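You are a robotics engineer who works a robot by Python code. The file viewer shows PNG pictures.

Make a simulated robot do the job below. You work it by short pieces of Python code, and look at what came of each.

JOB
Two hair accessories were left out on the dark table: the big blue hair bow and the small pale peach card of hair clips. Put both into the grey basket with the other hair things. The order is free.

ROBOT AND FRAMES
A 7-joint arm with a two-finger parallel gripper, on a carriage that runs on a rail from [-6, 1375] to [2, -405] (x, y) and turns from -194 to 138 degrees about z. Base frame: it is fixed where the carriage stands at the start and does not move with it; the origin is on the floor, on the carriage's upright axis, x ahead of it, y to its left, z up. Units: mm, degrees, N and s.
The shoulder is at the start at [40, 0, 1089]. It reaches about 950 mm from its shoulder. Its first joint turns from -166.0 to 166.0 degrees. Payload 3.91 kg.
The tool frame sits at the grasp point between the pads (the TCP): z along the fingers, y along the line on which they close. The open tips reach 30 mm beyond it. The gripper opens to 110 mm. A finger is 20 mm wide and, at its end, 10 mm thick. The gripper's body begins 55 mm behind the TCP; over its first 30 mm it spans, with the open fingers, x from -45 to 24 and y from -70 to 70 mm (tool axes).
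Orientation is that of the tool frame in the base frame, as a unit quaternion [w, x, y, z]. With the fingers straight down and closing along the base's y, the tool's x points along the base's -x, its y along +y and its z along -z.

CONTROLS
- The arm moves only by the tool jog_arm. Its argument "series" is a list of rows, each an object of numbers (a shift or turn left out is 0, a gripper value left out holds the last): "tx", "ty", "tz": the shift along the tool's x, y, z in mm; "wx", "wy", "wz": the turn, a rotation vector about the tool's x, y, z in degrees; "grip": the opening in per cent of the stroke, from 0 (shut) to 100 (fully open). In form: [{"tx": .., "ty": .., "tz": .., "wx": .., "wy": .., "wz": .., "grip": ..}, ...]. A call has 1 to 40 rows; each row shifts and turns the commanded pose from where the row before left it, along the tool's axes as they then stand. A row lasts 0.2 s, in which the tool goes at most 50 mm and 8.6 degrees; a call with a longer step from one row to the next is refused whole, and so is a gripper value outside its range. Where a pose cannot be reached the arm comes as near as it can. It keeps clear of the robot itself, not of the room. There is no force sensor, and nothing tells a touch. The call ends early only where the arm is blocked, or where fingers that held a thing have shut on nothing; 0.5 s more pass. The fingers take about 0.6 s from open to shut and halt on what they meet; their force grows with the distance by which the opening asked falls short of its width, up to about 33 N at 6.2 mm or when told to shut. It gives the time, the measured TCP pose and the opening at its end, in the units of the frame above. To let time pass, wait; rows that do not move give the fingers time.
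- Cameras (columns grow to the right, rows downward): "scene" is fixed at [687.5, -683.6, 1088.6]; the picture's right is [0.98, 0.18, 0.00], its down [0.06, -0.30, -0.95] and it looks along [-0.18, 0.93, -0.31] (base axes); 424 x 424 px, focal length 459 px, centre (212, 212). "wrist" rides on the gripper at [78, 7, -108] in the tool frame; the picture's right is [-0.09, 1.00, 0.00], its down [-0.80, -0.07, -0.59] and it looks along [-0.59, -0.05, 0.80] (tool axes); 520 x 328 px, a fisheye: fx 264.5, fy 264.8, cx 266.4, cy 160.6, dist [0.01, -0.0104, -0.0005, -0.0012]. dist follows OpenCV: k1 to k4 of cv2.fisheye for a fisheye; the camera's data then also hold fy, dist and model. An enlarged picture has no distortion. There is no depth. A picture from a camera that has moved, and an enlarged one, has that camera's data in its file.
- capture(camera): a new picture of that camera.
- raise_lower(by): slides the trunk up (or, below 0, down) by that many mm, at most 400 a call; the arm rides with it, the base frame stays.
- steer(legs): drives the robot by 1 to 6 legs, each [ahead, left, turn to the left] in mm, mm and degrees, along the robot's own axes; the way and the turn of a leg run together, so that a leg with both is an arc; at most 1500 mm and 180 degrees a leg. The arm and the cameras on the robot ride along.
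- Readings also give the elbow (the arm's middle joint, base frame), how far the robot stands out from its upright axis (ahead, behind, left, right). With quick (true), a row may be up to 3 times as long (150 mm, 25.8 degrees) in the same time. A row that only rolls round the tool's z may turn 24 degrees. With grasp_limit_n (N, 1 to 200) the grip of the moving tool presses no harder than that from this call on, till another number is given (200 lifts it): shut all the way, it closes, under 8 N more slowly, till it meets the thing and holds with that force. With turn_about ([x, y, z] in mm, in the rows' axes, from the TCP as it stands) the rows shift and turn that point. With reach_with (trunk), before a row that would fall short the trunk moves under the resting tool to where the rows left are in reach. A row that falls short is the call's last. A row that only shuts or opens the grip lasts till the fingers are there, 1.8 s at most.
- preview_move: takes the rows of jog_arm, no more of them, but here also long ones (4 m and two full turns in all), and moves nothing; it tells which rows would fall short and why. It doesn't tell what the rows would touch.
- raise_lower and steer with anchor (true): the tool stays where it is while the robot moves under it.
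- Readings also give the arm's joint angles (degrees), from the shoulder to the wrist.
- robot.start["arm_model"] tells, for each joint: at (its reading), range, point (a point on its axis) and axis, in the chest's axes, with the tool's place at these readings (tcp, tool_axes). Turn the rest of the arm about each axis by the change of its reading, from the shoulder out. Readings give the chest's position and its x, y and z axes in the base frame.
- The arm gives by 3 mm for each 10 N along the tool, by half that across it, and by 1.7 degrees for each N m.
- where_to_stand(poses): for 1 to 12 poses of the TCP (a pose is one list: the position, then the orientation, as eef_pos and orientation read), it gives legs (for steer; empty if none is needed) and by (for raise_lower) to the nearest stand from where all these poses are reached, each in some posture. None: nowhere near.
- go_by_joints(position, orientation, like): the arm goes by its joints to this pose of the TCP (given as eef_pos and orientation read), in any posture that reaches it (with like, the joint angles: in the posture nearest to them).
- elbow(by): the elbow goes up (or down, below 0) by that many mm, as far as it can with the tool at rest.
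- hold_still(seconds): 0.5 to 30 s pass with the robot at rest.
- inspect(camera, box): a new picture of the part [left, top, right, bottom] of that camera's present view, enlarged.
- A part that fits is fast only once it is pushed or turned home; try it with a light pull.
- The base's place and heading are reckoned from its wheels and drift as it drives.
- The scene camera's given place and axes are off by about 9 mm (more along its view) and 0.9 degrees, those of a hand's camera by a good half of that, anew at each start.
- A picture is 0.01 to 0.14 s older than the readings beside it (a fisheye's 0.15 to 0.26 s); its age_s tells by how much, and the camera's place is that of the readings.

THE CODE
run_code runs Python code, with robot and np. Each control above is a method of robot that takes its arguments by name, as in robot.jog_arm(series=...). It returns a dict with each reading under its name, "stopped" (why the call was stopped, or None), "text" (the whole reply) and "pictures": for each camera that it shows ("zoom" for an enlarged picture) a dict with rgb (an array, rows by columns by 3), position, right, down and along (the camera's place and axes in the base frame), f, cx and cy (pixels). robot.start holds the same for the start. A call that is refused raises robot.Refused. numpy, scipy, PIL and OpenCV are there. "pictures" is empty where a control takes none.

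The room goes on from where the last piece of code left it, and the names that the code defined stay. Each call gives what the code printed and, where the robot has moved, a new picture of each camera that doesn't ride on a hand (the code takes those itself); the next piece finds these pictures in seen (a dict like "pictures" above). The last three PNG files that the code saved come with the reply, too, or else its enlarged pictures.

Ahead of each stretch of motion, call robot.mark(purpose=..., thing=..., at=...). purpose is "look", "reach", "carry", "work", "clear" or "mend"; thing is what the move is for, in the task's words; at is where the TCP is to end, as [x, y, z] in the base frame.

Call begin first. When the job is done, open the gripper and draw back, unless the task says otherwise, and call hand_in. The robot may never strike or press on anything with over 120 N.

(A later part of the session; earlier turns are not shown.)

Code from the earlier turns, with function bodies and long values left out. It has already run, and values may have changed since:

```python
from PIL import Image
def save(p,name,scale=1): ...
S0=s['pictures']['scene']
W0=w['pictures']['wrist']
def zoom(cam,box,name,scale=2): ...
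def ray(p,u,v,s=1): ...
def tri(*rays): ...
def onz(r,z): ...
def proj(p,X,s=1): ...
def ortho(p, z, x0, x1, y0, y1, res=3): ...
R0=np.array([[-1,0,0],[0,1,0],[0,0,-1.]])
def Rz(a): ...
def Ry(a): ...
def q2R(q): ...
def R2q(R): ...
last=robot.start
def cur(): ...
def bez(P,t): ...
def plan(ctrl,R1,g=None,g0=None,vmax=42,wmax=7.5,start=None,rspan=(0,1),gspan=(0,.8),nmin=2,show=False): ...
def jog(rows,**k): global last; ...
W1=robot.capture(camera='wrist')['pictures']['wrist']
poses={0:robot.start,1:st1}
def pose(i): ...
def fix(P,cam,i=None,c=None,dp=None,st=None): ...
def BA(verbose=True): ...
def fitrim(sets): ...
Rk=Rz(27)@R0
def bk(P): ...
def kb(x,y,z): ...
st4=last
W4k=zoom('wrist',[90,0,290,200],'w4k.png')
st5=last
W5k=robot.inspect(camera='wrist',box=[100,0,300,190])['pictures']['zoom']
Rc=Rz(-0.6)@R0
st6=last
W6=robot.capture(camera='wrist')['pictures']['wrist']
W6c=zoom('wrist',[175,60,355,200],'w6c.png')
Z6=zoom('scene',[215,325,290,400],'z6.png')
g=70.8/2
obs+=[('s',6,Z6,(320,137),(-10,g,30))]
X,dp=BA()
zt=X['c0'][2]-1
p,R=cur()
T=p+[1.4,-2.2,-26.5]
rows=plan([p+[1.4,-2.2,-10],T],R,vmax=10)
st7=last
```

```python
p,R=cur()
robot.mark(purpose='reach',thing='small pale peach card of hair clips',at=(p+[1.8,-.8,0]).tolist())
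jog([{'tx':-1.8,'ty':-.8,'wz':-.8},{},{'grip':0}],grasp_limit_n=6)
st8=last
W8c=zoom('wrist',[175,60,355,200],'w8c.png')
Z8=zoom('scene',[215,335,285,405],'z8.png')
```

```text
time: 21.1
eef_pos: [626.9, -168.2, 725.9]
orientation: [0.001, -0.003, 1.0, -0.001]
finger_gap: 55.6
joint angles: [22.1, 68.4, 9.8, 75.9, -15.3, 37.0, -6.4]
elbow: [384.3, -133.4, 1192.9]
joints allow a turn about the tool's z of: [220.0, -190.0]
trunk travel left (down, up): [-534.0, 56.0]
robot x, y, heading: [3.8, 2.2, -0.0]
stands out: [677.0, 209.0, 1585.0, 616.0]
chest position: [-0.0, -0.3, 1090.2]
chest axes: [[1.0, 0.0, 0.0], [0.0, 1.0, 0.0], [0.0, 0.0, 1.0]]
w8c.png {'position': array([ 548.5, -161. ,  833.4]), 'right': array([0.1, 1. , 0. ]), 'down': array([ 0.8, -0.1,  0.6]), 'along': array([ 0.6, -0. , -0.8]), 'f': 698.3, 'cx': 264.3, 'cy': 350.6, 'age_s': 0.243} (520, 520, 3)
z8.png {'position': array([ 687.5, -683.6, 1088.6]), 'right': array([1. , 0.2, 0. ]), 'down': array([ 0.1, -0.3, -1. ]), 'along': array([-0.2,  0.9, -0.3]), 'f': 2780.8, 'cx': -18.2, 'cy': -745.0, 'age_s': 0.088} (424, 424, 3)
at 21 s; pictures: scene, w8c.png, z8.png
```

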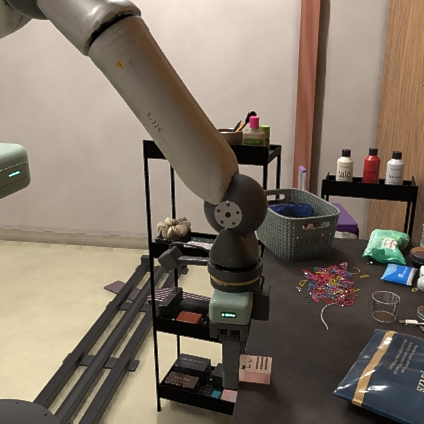

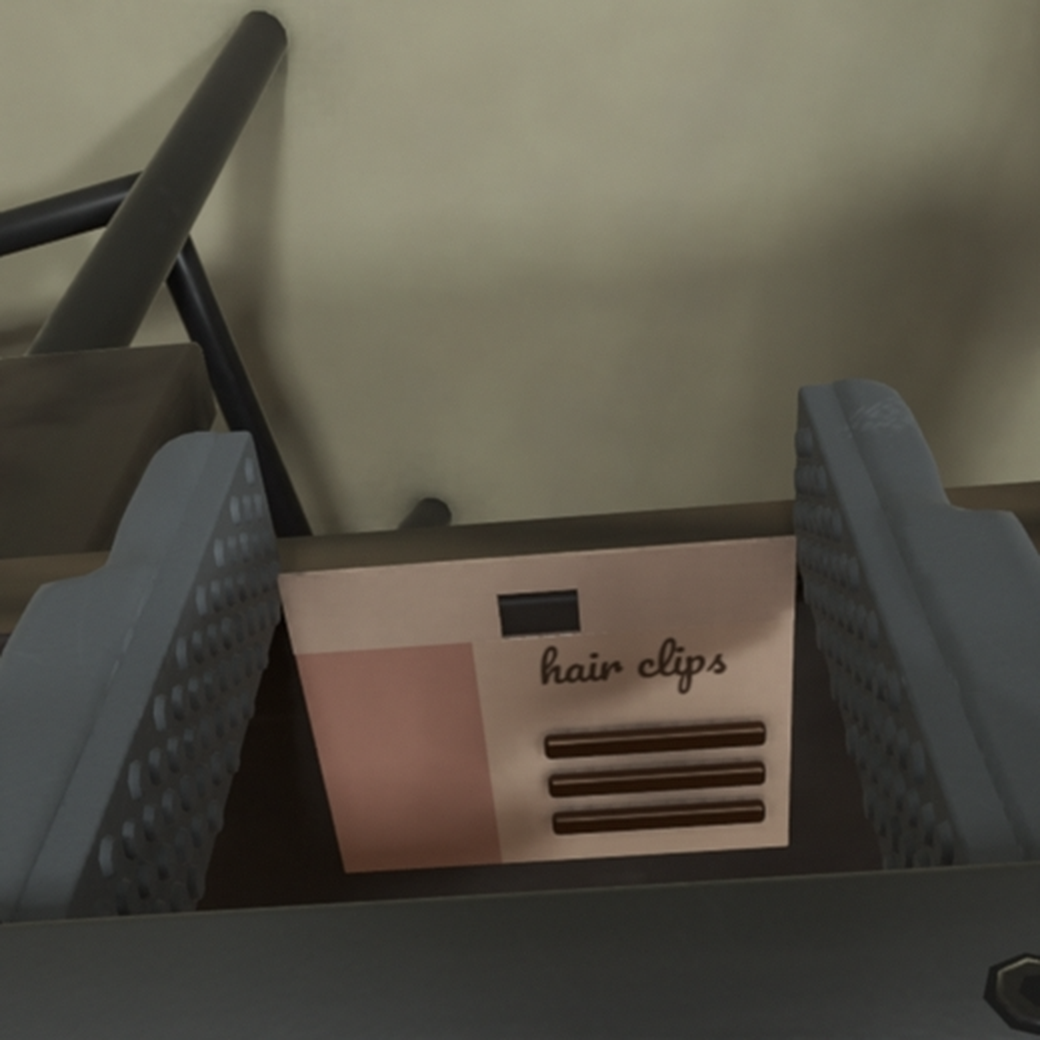

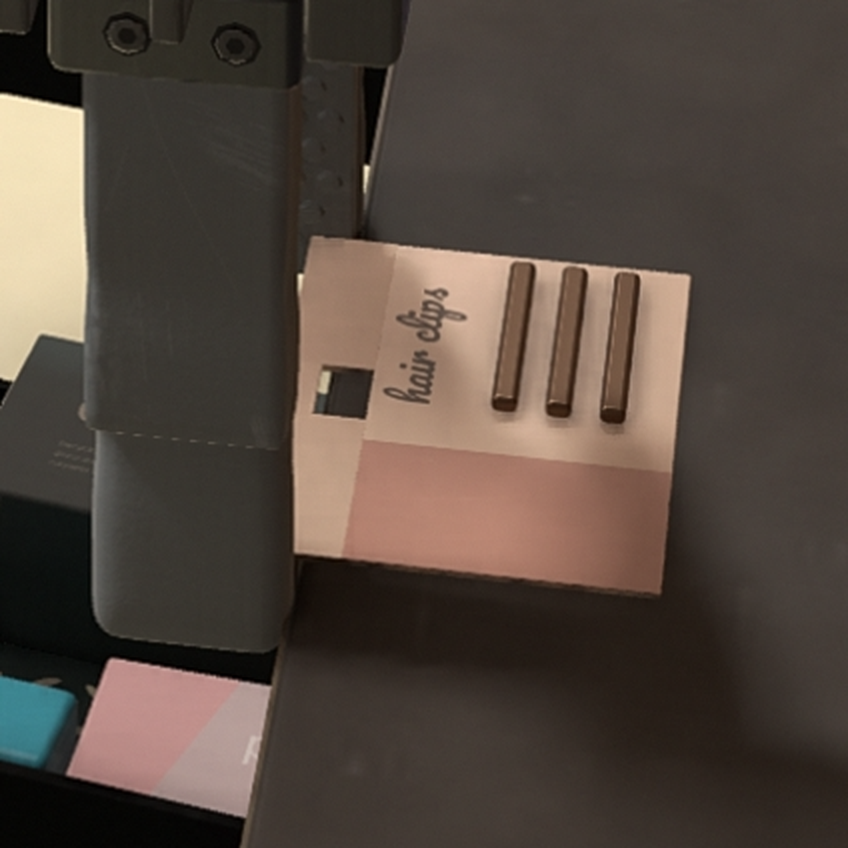

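```python
p,R=cur()
robot.mark(purpose='carry',thing='small pale peach card of hair clips',at=kb(-25,-52,795).tolist())
rows=plan([p+[-1,0,22],p+[0,0,40],p+[8,14,56]],R,vmax=18,show=True)
jog(rows)
st9=last
W9c=zoom('wrist',[175,60,355,200],'w9c.png')
Z9=zoom('scene',[205,290,305,390],'z9.png')
A=fix(W5k,'w',st=st5);Bk=fix(W4k,'w',st=st4)
a=W5k['rgb']/255.;Image.fromarray((a**.6*255).astype('uint8')).resize((1040,1040),Image.LANCZOS).save('w5k.png')
```

```text
[[ 626.7 -168.2  732.2]
 [ 626.8 -167.6  748.1]
 [ 628.7 -164.6  763.5]
 [ 632.8 -157.9  777.2]
 [ 634.9 -154.2  781.9]]
time: 22.6
eef_pos: [633.7, -155.9, 782.5]
orientation: [0.001, -0.003, 1.0, -0.001]
finger_gap: 55.3
joint angles: [21.2, 62.1, 10.5, 78.1, -14.2, 40.9, -5.7]
elbow: [369.5, -119.1, 1233.6]
joints allow a turn about the tool's z of: [220.0, -190.0]
trunk travel left (down, up): [-534.0, 56.0]
robot x, y, heading: [3.7, 2.2, -0.0]
stands out: [684.0, 209.0, 1585.0, 616.0]
chest position: [-0.1, -0.4, 1090.2]
chest axes: [[1.0, 0.0, 0.0001], [0.0, 1.0, 0.0001], [-0.0001, -0.0001, 1.0]]
w9c.png {'position': array([ 556.2, -149. ,  889.7]), 'right': array([0.1, 1. , 0. ]), 'down': array([ 0.8, -0.1,  0.6]), 'along': array([ 0.6, -0.1, -0.8]), 'f': 698.3, 'cx': 264.3, 'cy': 350.6, 'age_s': 0.23} (520, 520, 3)
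z9.png {'position': array([ 687.5, -683.6, 1088.6]), 'right': array([1. , 0.2, 0. ]), 'down': array([ 0.1, -0.3, -1. ]), 'along': array([-0.2,  0.9, -0.3]), 'f': 1946.6, 'cx': 29.7, 'cy': -330.7, 'age_s': 0.075} (424, 424, 3)
at 23 s; pictures: scene, w9c.png, z9.png, w5k.png
```

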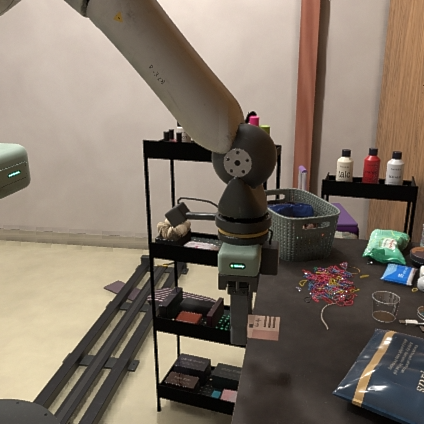

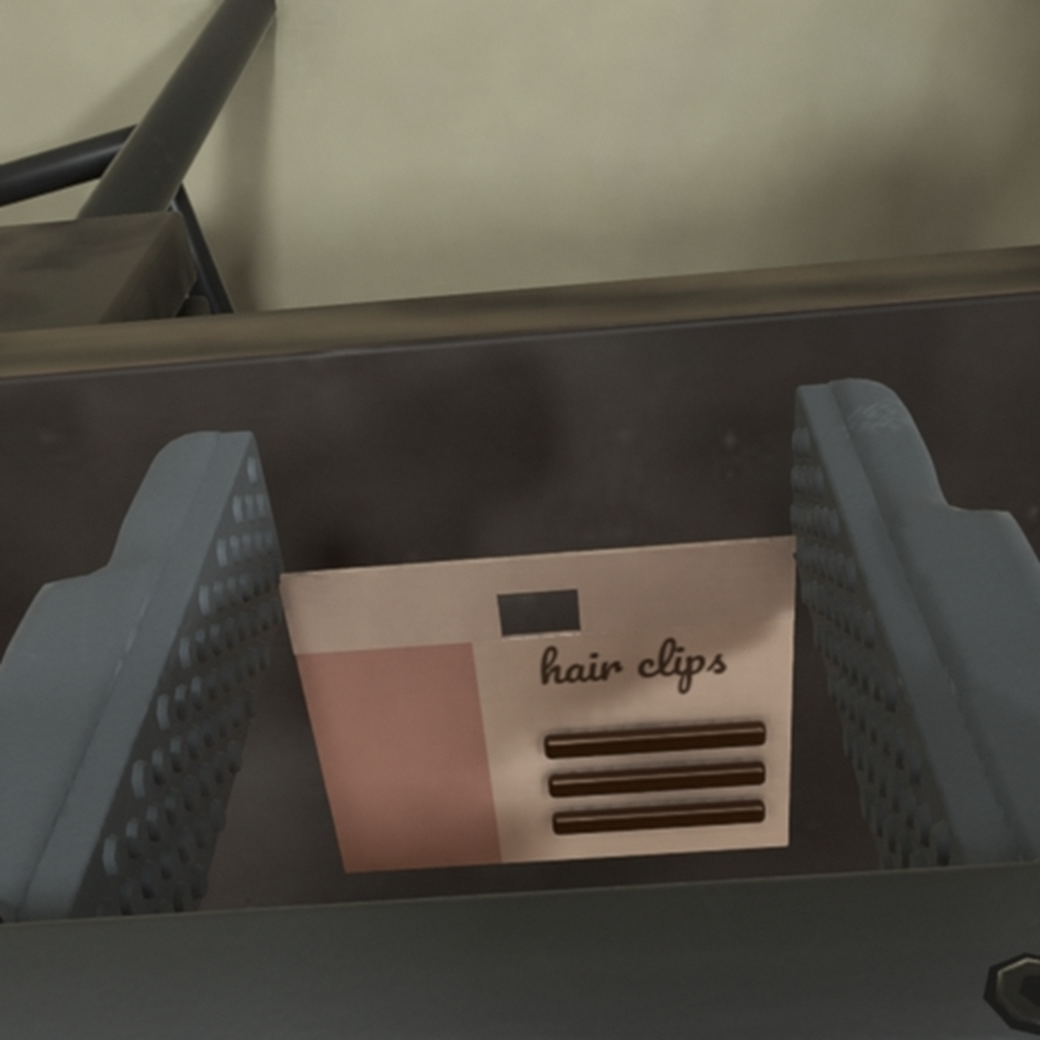

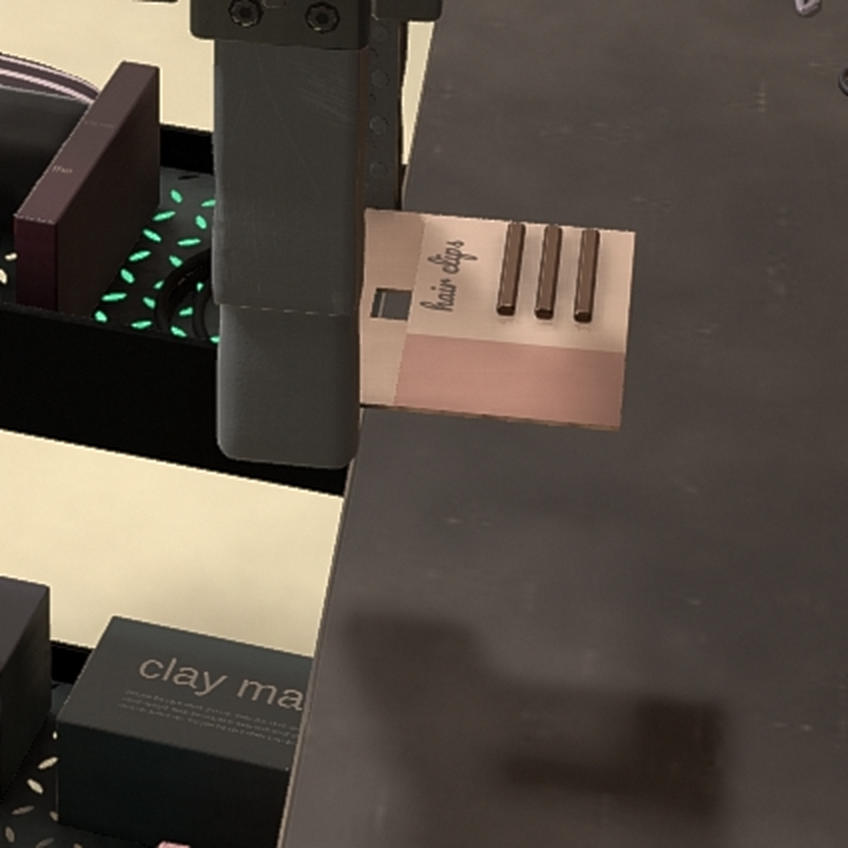

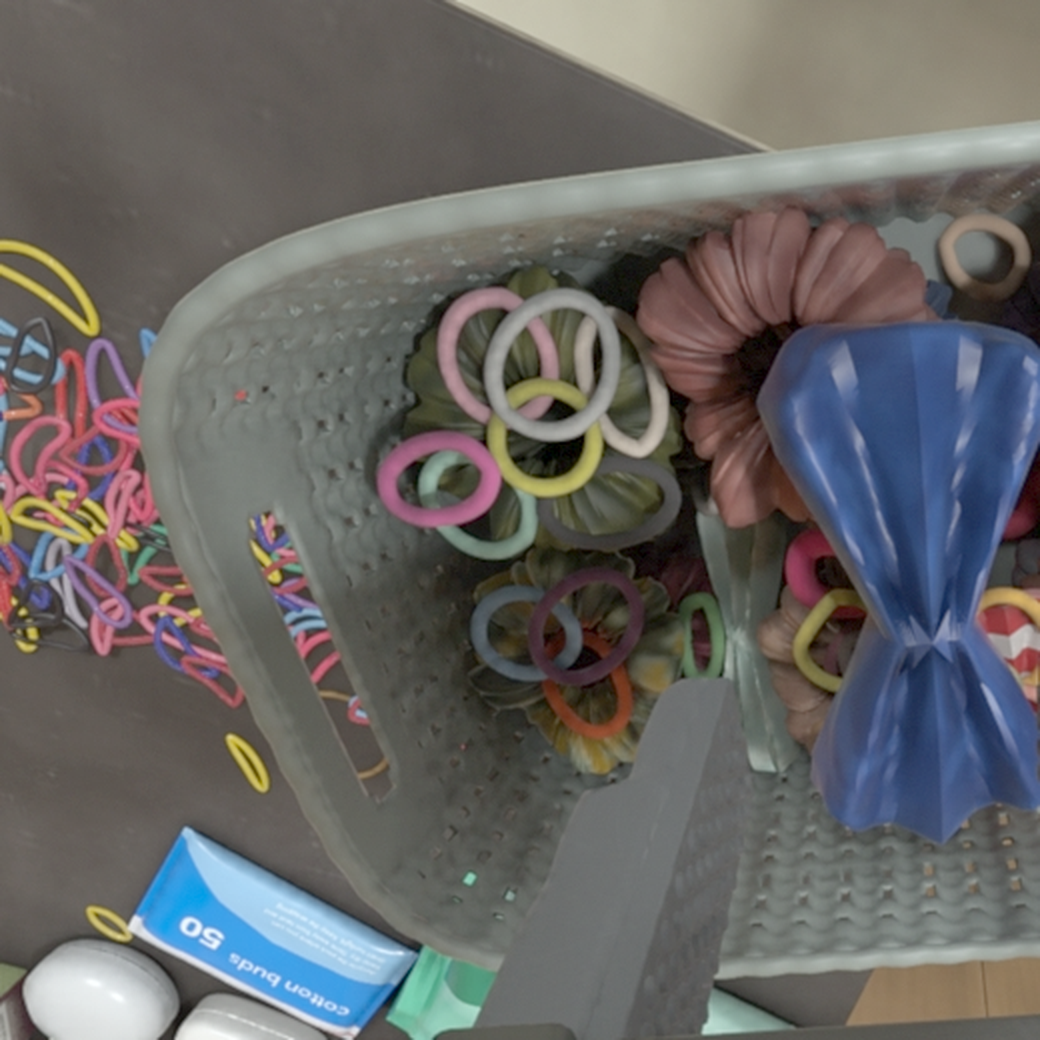

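```python
for n,a,b in [('white',(552,365),(440,412)),('magenta',(440,478),(274,572)),('yellow',(546,437),(436,507)),('blue',(526,633),(438,743)),('purple',(587,627),(514,736)),('orange',(587,684),(524,799)),('mint',(478,503),(357,588)),('dark',(610,502),(524,583)),('green',(702,637),(668,740)),('tanbottom',(984,256),(1024,263))]:
    P,e=tri(ray(A,*a,2),ray(Bk,*b,2));print(n,bk(P),e)
print('bow',[bk(onz(ray(A,*q,2),775)) for q in [(758,400),(800,520),(868,620),(812,770),(850,828)]])
p,R=cur()
T=kb(-6,-50,862)
rows=plan([p+[15,45,75],[690,60,885],T],Rk,vmax=40,show=True,rspan=(.05,.95))
robot.mark(purpose='carry',thing='small pale peach card of hair clips',at=kb(-6,-50,788).tolist())
jog(rows)
st10=last
W10=robot.capture(camera='wrist')['pictures']['wrist'];save(W10,'w10.png',2)
W10k=zoom('wrist',[160,0,380,200],'w10k.png')
Z10=zoom('scene',[235,150,355,270],'z10.png')
```

```text
white [-46.2 -55.3 754.3] [0.8 0.8]
magenta [-33.4 -74.  775.8] [0.7 0.7]
yellow [-34.9 -58.6 759.1] [0.7 0.7]
blue [  4.8 -76.7 754.1] [0.4 0.4]
purple [  4.1 -62.5 755.6] [0.3 0.3]
orange [ 19.5 -68.1 750.5] [0.3 0.3]
mint [-23.6 -77.  756. ] [0.6 0.6]
dark [-22.7 -49.4 760.1] [0.1 0.1]
green [ 12.3 -40.4 746.7] [0.2 0.2]
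tanbottom [-66.6  19.6 859.9] [0.2 0.2]
bow [array([-40.9, -15. , 775. ]), array([-19.9, -11. , 775. ]), array([  0.6,  -0.7, 775. ]), array([ 32.9, -16.5, 775. ]), array([ 48.5, -10.3, 775. ])]
[[ 634.6 -153.2  786.7]
 [ 637.5 -143.8  798.5]
 [ 642.7 -125.   814.9]
 [ 650.5  -94.9  832.4]
 [ 658.7  -60.2  846. ]
 [ 666.6  -24.   855.7]
 [ 674.2   12.9  862.5]
 [ 681.4   50.2  866.9]
 [ 688.    87.9  869.3]
 [ 694.2  125.6  869.9]
 [ 699.9  163.5  868.9]
 [ 704.7  198.8  866.7]
 [ 707.8  224.   864.3]
 [ 709.5  239.2  862.6]
 [ 710.   244.2  862. ]]
time: 25.9
eef_pos: [711.4, 244.7, 862.3]
orientation: [0.0, -0.231, 0.973, 0.001]
finger_gap: 55.3
joint angles: [-14.0, 71.4, 16.7, 44.0, -17.2, 66.4, -0.1]
elbow: [393.6, 100.2, 1175.3]
joints allow a turn about the tool's z of: [190.0, -180.0]
trunk travel left (down, up): [-534.0, 56.0]
robot x, y, heading: [3.8, 2.2, -0.0]
stands out: [764.0, 209.0, 1585.0, 616.0]
chest position: [-0.0, -0.3, 1089.8]
chest axes: [[1.0, 0.0, 0.0], [0.0, 1.0, 0.0], [0.0, 0.0, 1.0]]
w10k.png {'position': array([636.7, 216.6, 968.9]), 'right': array([-0.4,  0.9,  0. ]), 'down': array([0.7, 0.3, 0.6]), 'along': array([ 0.6,  0.2, -0.8]), 'f': 509.7, 'cx': 250.0, 'cy': 409.6, 'age_s': 0.223} (520, 520, 3)
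z10.png {'position': array([ 687.5, -683.6, 1088.6]), 'right': array([1. , 0.2, 0. ]), 'down': array([ 0.1, -0.3, -1. ]), 'along': array([-0.2,  0.9, -0.3]), 'f': 1622.1, 'cx': -81.3, 'cy': 219.1, 'age_s': 0.034} (424, 424, 3)
at 26 s; pictures: scene, w10.png, w10k.png, z10.png
```

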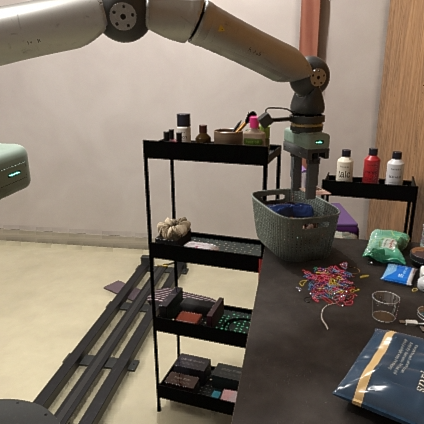

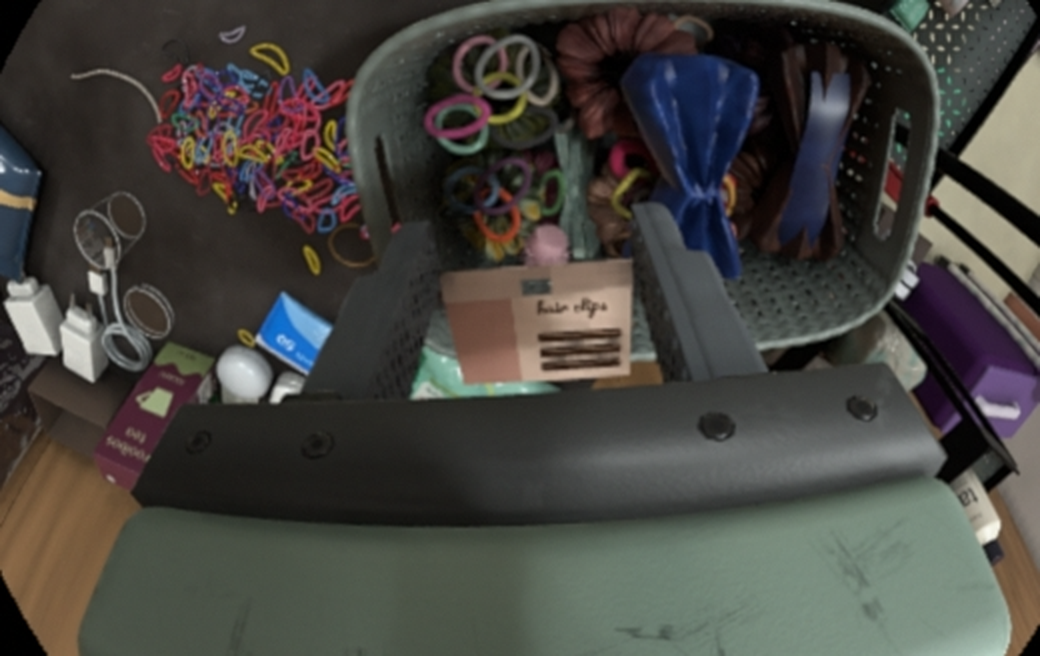

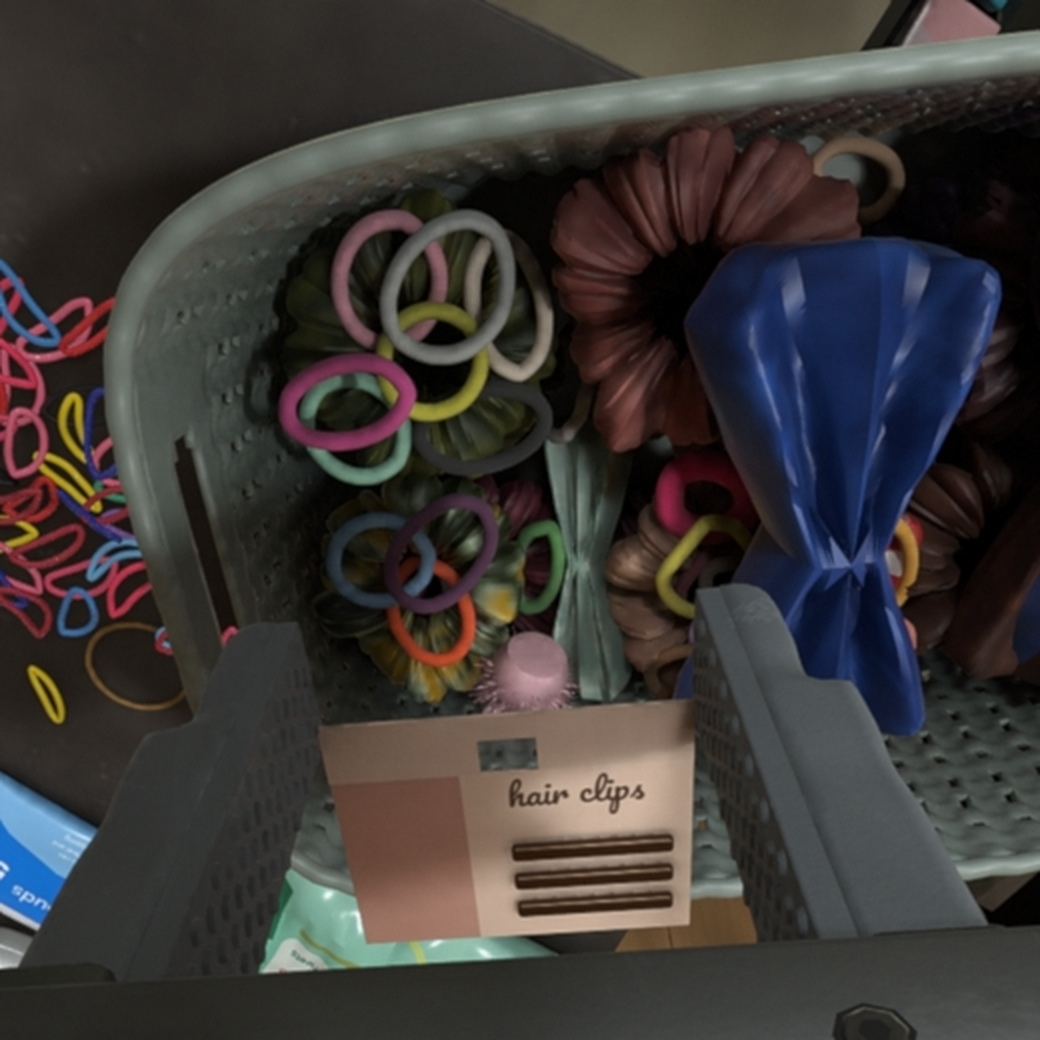

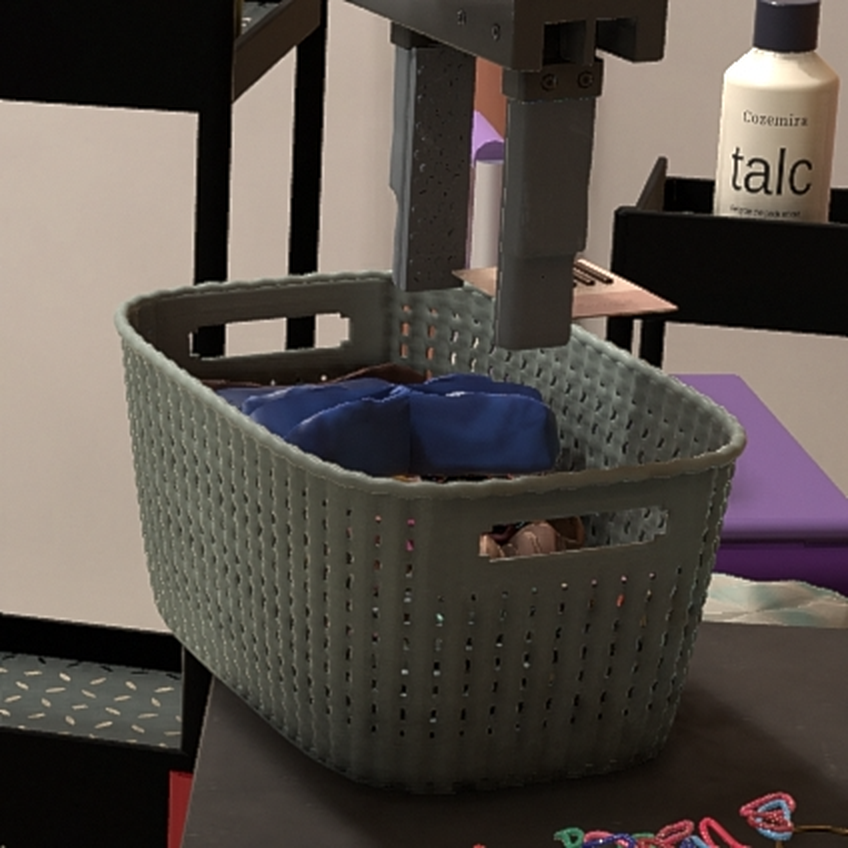

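```python
C=fix(W10k,'w',st=st10)
for n,a,b,c in [('white',(552,365),(440,412),(449,287)),('magenta',(440,478),(274,572),(347,402)),('yellow',(546,437),(436,507),(432,361)),('blue',(526,633),(438,743),(381,560)),('purple',(587,627),(514,736),(441,553)),('orange',(587,684),(524,799),(431,612)),('mint',(478,503),(357,588),(355,429)),('dark',(610,502),(524,583),(482,427)),('green',(702,637),(668,740),(538,567))]:
    P,e=tri(ray(A,*a,2),ray(Bk,*b,2),ray(C,*c,2));print(n,bk(P),e)
P,e=tri(ray(A,935,643,2),ray(C,848,567,2));print('knot',bk(P),e)
P,e=tri(ray(Bk,668,845,2),ray(C,535,655,2));print('pom',bk(P),e)
P,e=tri(ray(A,738,640,2),ray(C,578,560,2));print('mint bow',bk(P),e)
print('rim inner',[bk(onz(ray(C,*q,2),798)) for q in [(133,400),(150,510),(180,610),(205,680)]])
print('slot',[bk(tri(ray(A,*a,2),ray(C,*c,2))[0]) for a,c in [((282,512),(190,440))]])
print('tcp',bk(cur()[0]))
```

```text
white [-46.2 -55.4 754.2] [0.8 0.7 0.1]
magenta [-32.9 -74.7 774.7] [0.9 0.6 0.3]
yellow [-34.1 -60.1 755.8] [0.8 0.7 0.2]
blue [  5.6 -77.5 752.7] [0.6 0.3 0.3]
purple [  5.6 -64.1 752.3] [0.6 0.4 0.2]
orange [ 20.5 -68.8 749. ] [0.6 0.2 0.4]
mint [-23.1 -77.5 755.1] [0.8 0.5 0.3]
dark [-20.6 -51.9 754. ] [0.7 0.4 0.4]
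green [ 16.6 -43.2 738. ] [1.  0.5 0.6]
knot [ -0.5  12.  792.8] [0.5 0.5]
pom [ 35.1 -46.1 746.9] [0.3 0.3]
mint bow [ 16.5 -34.1 738.8] [0.4 0.4]
rim inner [array([ -42. , -104.3,  798. ]), array([ -24.5, -107. ,  798. ]), array([  -6.3, -107.2,  798. ]), array([   7.9, -106.7,  798. ])]
slot [array([ -31.3, -102.9,  779.9])]
tcp [ -4.6 -50.2 862.3]
at 26 s; pictures: none, as the robot has not moved
```

```python
p,R=cur()
T=kb(-5,-50.5,787)
robot.mark(purpose='carry',thing='small pale peach card of hair clips',at=T.tolist())
jog(plan([T],R,vmax=22))
W11=robot.capture(camera='wrist')['pictures']['wrist'];save(W11,'w11.png',2)
if last['stopped'] is None and abs(last['eef_pos'][2]-787)<4:
    p,R=cur()
    T=p+[-20,-40,150]
    robot.mark(purpose='clear',thing='small pale peach card of hair clips',at=T.tolist())
    jog([{'grip':58},{}])
    W12=robot.capture(camera='wrist')['pictures']['wrist'];save(W12,'w12.png',2)
```

```text
time: 27.4
eef_pos: [711.2, 244.8, 784.0]
orientation: [0.0, -0.231, 0.973, 0.001]
finger_gap: 55.3
joint angles: [-14.7, 79.0, 15.8, 40.5, -17.4, 62.1, -0.5]
elbow: [404.2, 107.1, 1127.0]
joints allow a turn about the tool's z of: [190.0, -180.0]
trunk travel left (down, up): [-534.0, 56.0]
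robot x, y, heading: [3.8, 2.2, -0.0]
stands out: [765.0, 209.0, 1585.0, 616.0]
chest position: [-0.1, -0.3, 1089.9]
chest axes: [[1.0, 0.0, 0.0001], [0.0, 1.0, 0.0], [-0.0001, 0.0, 1.0]]
time: 28.1
eef_pos: [711.2, 244.9, 783.9]
orientation: [0.0, -0.231, 0.973, 0.001]
finger_gap: 63.4
joint angles: [-14.7, 79.0, 15.8, 40.6, -17.4, 62.0, -0.5]
elbow: [401.2, 106.1, 1130.1]
joints allow a turn about the tool's z of: [190.0, -180.0]
trunk travel left (down, up): [-534.0, 56.0]
robot x, y, heading: [3.8, 2.2, -0.0]
stands out: [765.0, 209.0, 1585.0, 616.0]
chest position: [-0.0, -0.3, 1089.8]
chest axes: [[1.0, 0.0, 0.0], [0.0, 1.0, 0.0], [0.0, 0.0, 1.0]]
at 28 s; pictures: scene, w11.png, w12.png
```

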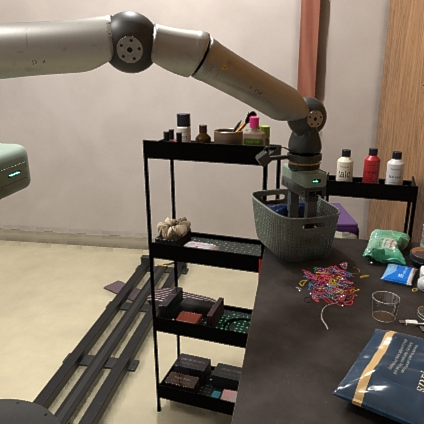

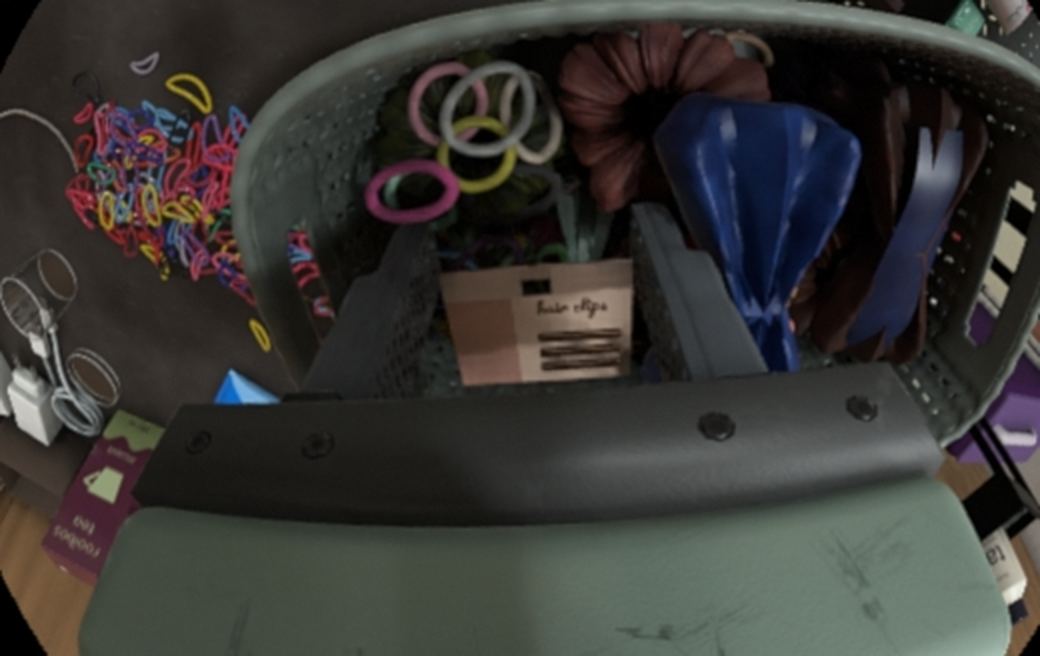

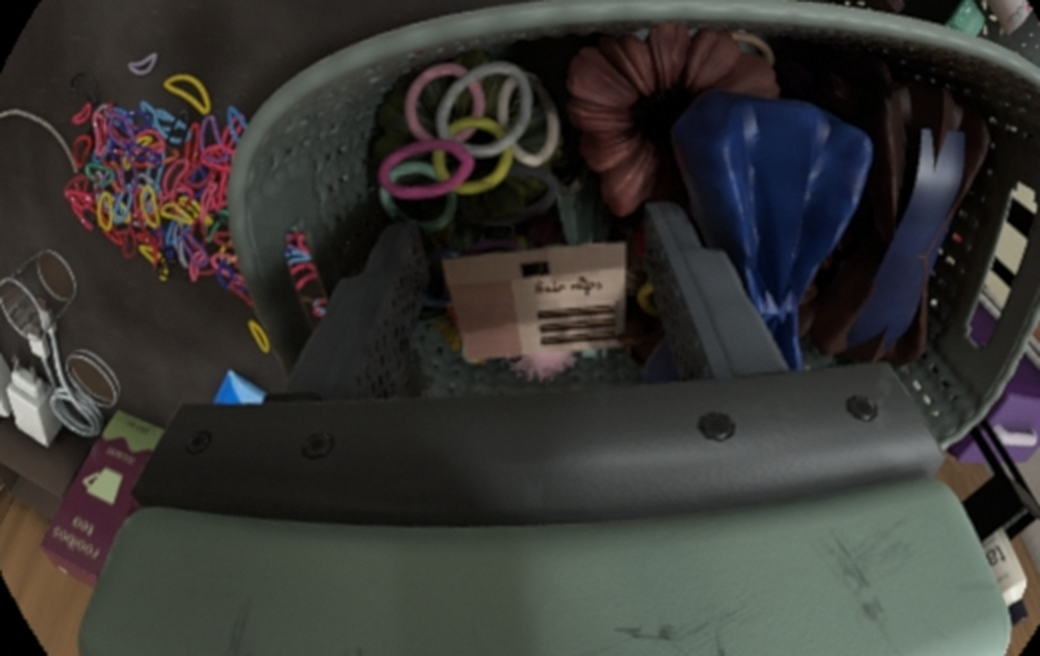

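```python
p,R=cur()
T=p+[-18,-6,160]
robot.mark(purpose='clear',thing='small pale peach card of hair clips',at=T.tolist())
rows=plan([p+[0,0,80],p+[0,0,130],T],R,g=100,g0=58,gspan=(.5,1),vmax=30,show=True)
jog(rows)
st13=last
W13=robot.capture(camera='wrist')['pictures']['wrist'];save(W13,'w13.png',2)
W13k=zoom('wrist',[190,0,430,160],'w13k.png')
Z13=zoom('scene',[245,175,345,270],'z13.png')
```

```text
[[711.2 244.9 790.7]
 [711.2 244.9 811. ]
 [710.9 244.8 838.2]
 [710.1 244.5 865.3]
 [708.  243.8 892.4]
 [703.2 242.2 919. ]
 [696.4 240.  938. ]
 [693.2 238.9 943.9]]
time: 30.1
eef_pos: [692.9, 239.1, 945.9]
orientation: [0.001, -0.231, 0.973, 0.001]
finger_gap: 110.0
joint angles: [-11.9, 60.5, 19.2, 52.9, -17.8, 68.9, 1.5]
elbow: [375.4, 82.9, 1246.6]
joints allow a turn about the tool's z of: [190.0, -190.0]
trunk travel left (down, up): [-534.0, 56.0]
robot x, y, heading: [3.7, 2.2, -0.0]
stands out: [744.0, 209.0, 1585.0, 616.0]
chest position: [-0.2, -0.4, 1089.6]
chest axes: [[1.0, 0.0, 0.0001], [0.0, 1.0, 0.0001], [-0.0001, -0.0001, 1.0]]
w13k.png {'position': array([ 618.9,  210.3, 1053.7]), 'right': array([-0.4,  0.9,  0. ]), 'down': array([0.7, 0.3, 0.6]), 'along': array([ 0.6,  0.2, -0.8]), 'f': 441.0, 'cx': 150.1, 'cy': 441.6, 'age_s': 0.234} (520, 520, 3)
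z13.png {'position': array([ 687.5, -683.6, 1088.6]), 'right': array([1. , 0.2, 0. ]), 'down': array([ 0.1, -0.3, -1. ]), 'along': array([-0.2,  0.9, -0.3]), 'f': 1946.6, 'cx': -139.9, 'cy': 167.5, 'age_s': 0.045} (424, 424, 3)
at 30 s; pictures: scene, w13.png, w13k.png, z13.png
```

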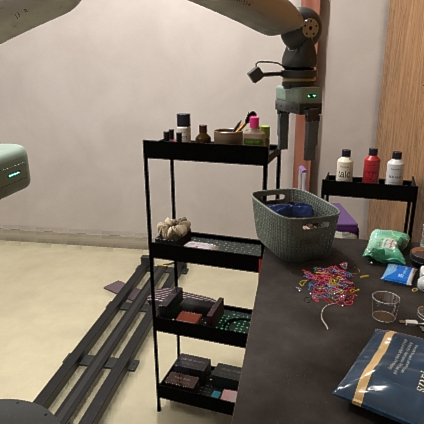

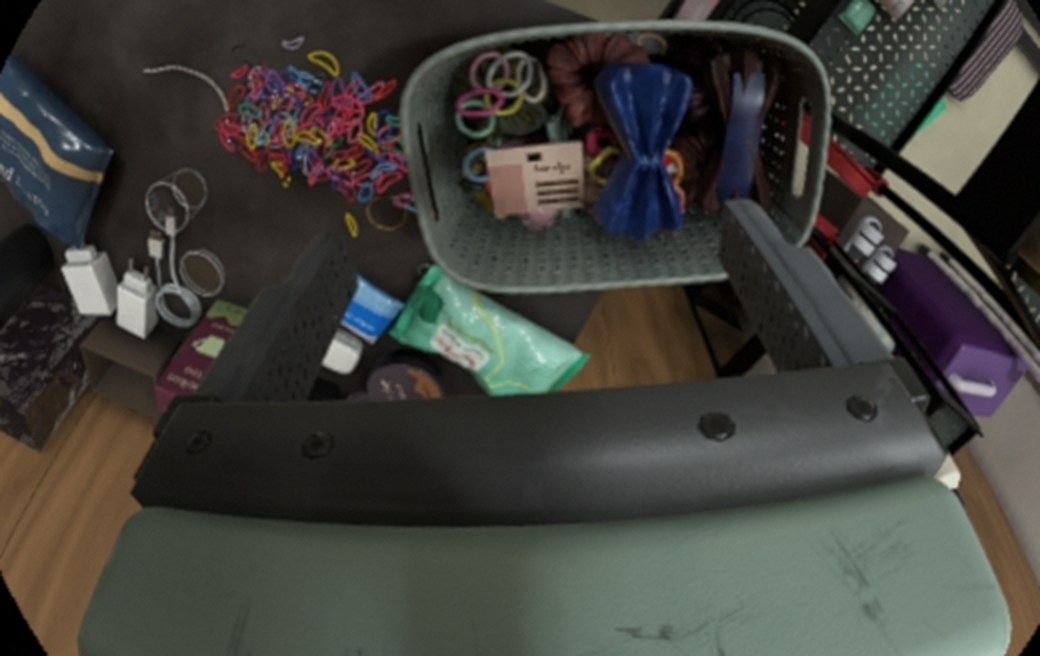

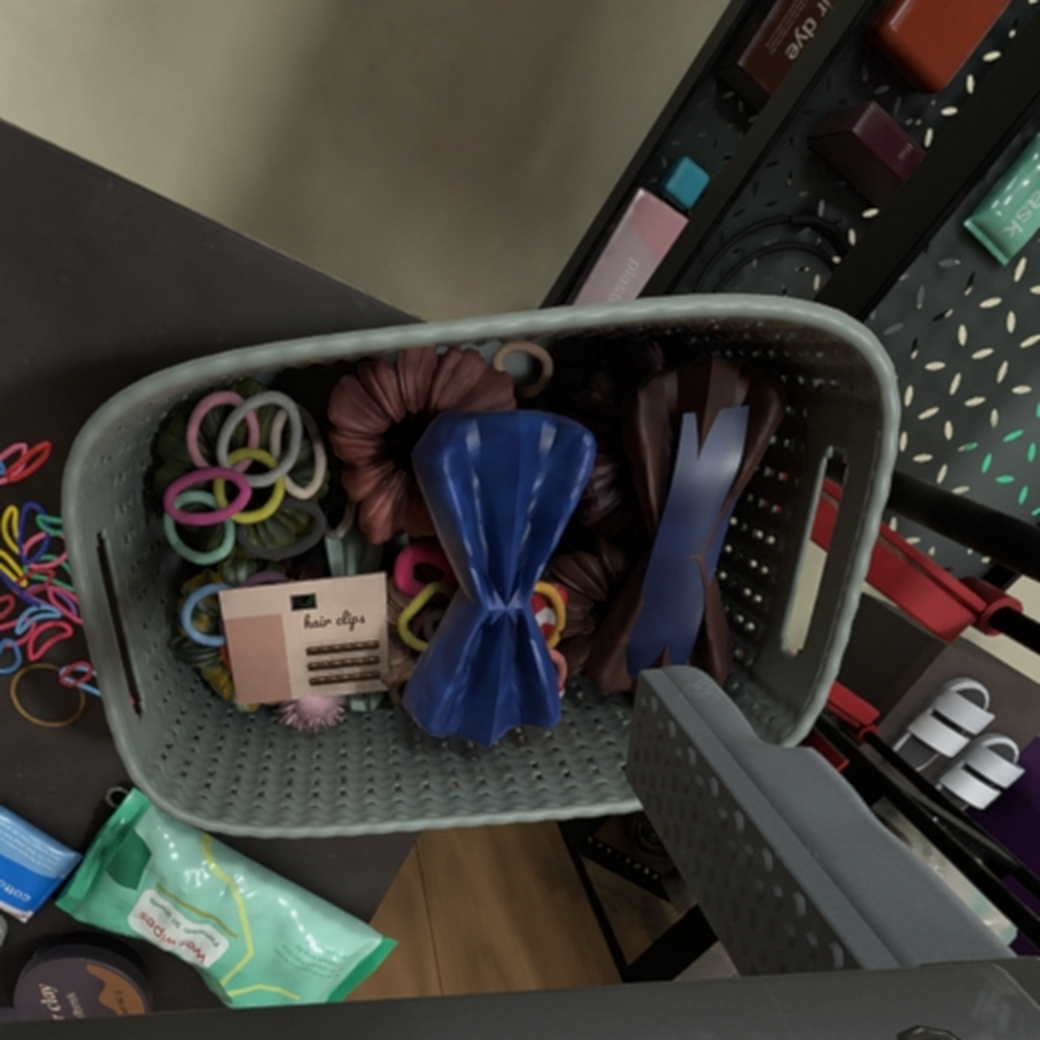

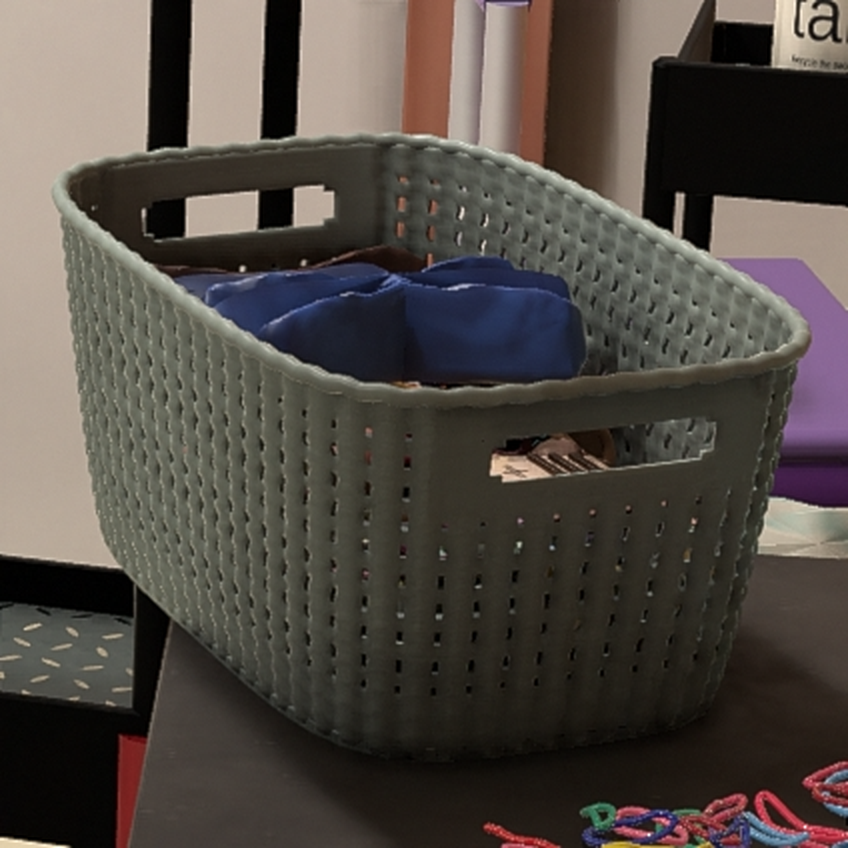

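```python
ims=[]
for P,b in [(W0,(85,95,155,160)),(W1,(0,30,70,105)),(W6,(40,180,110,255))]:
    a=P['rgb'][b[1]:b[3],b[0]:b[2]]/255.
    ims.append(np.array(Image.fromarray((a**.65*255).astype('uint8')).resize((420,420),Image.BICUBIC)))
Image.fromarray(np.hstack(ims)).save('other.png')
S1=robot.capture(camera='scene')['pictures']['scene']
Image.fromarray(np.hstack([S0['rgb'],S1['rgb']])).resize((1484,742),Image.LANCZOS).save('cmp.png')
```

```text
at 30 s; pictures: other.png, cmp.png
```

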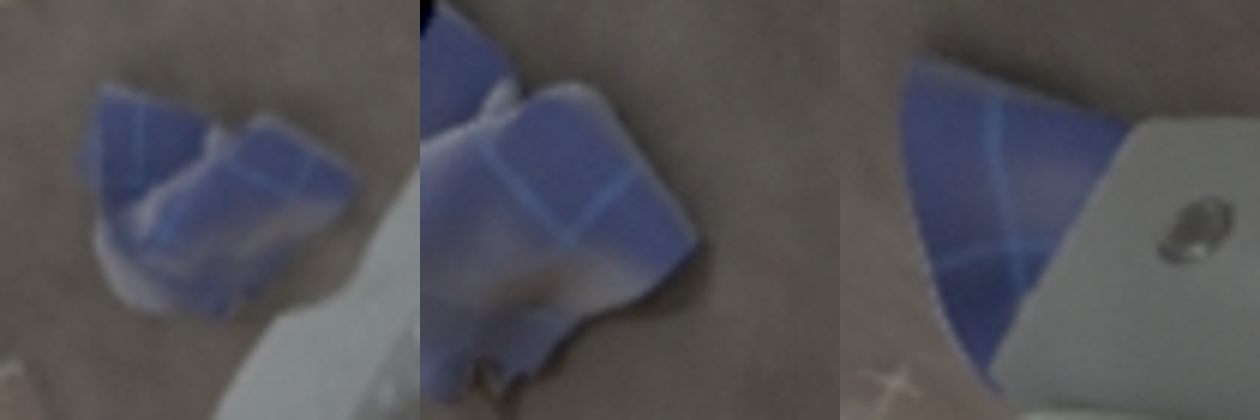

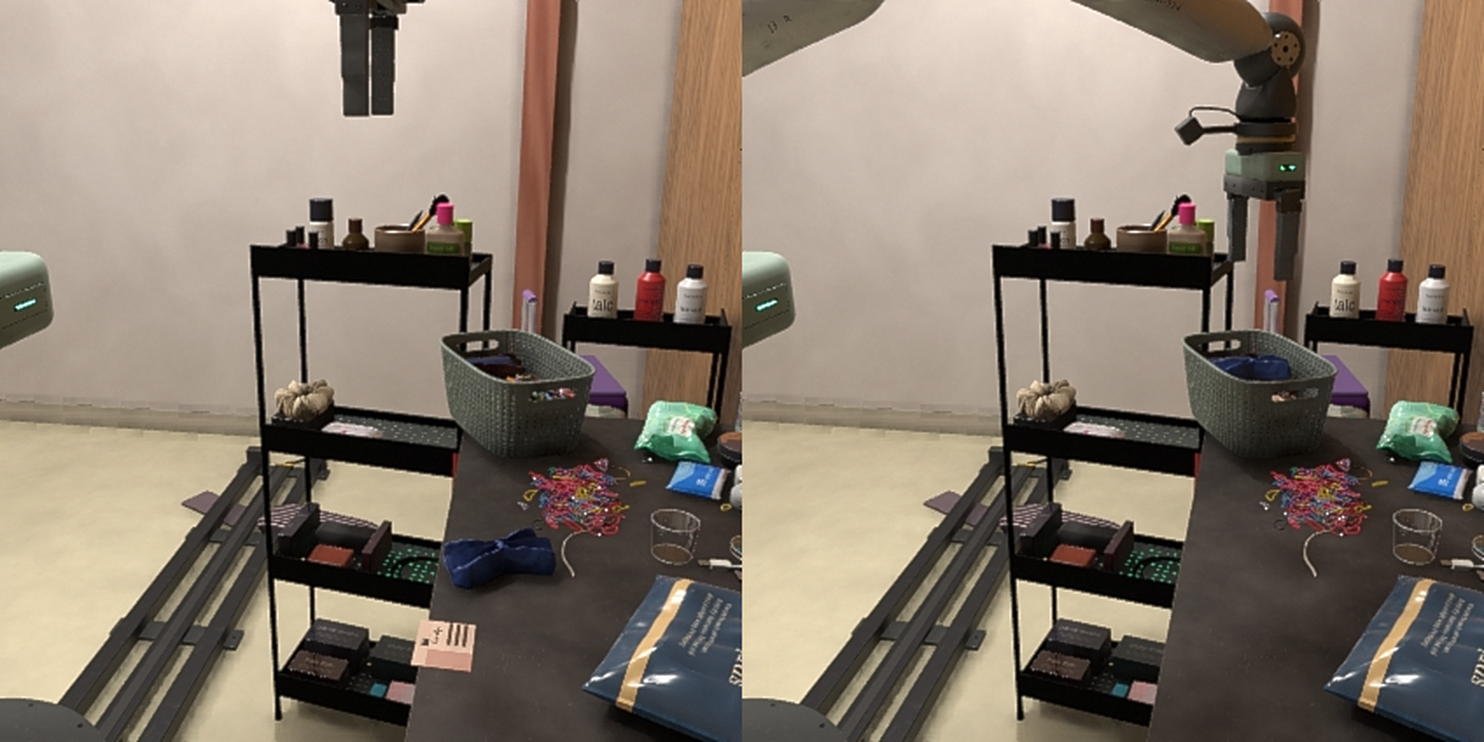

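Request:
hand_in()

```text
Handed in.
```

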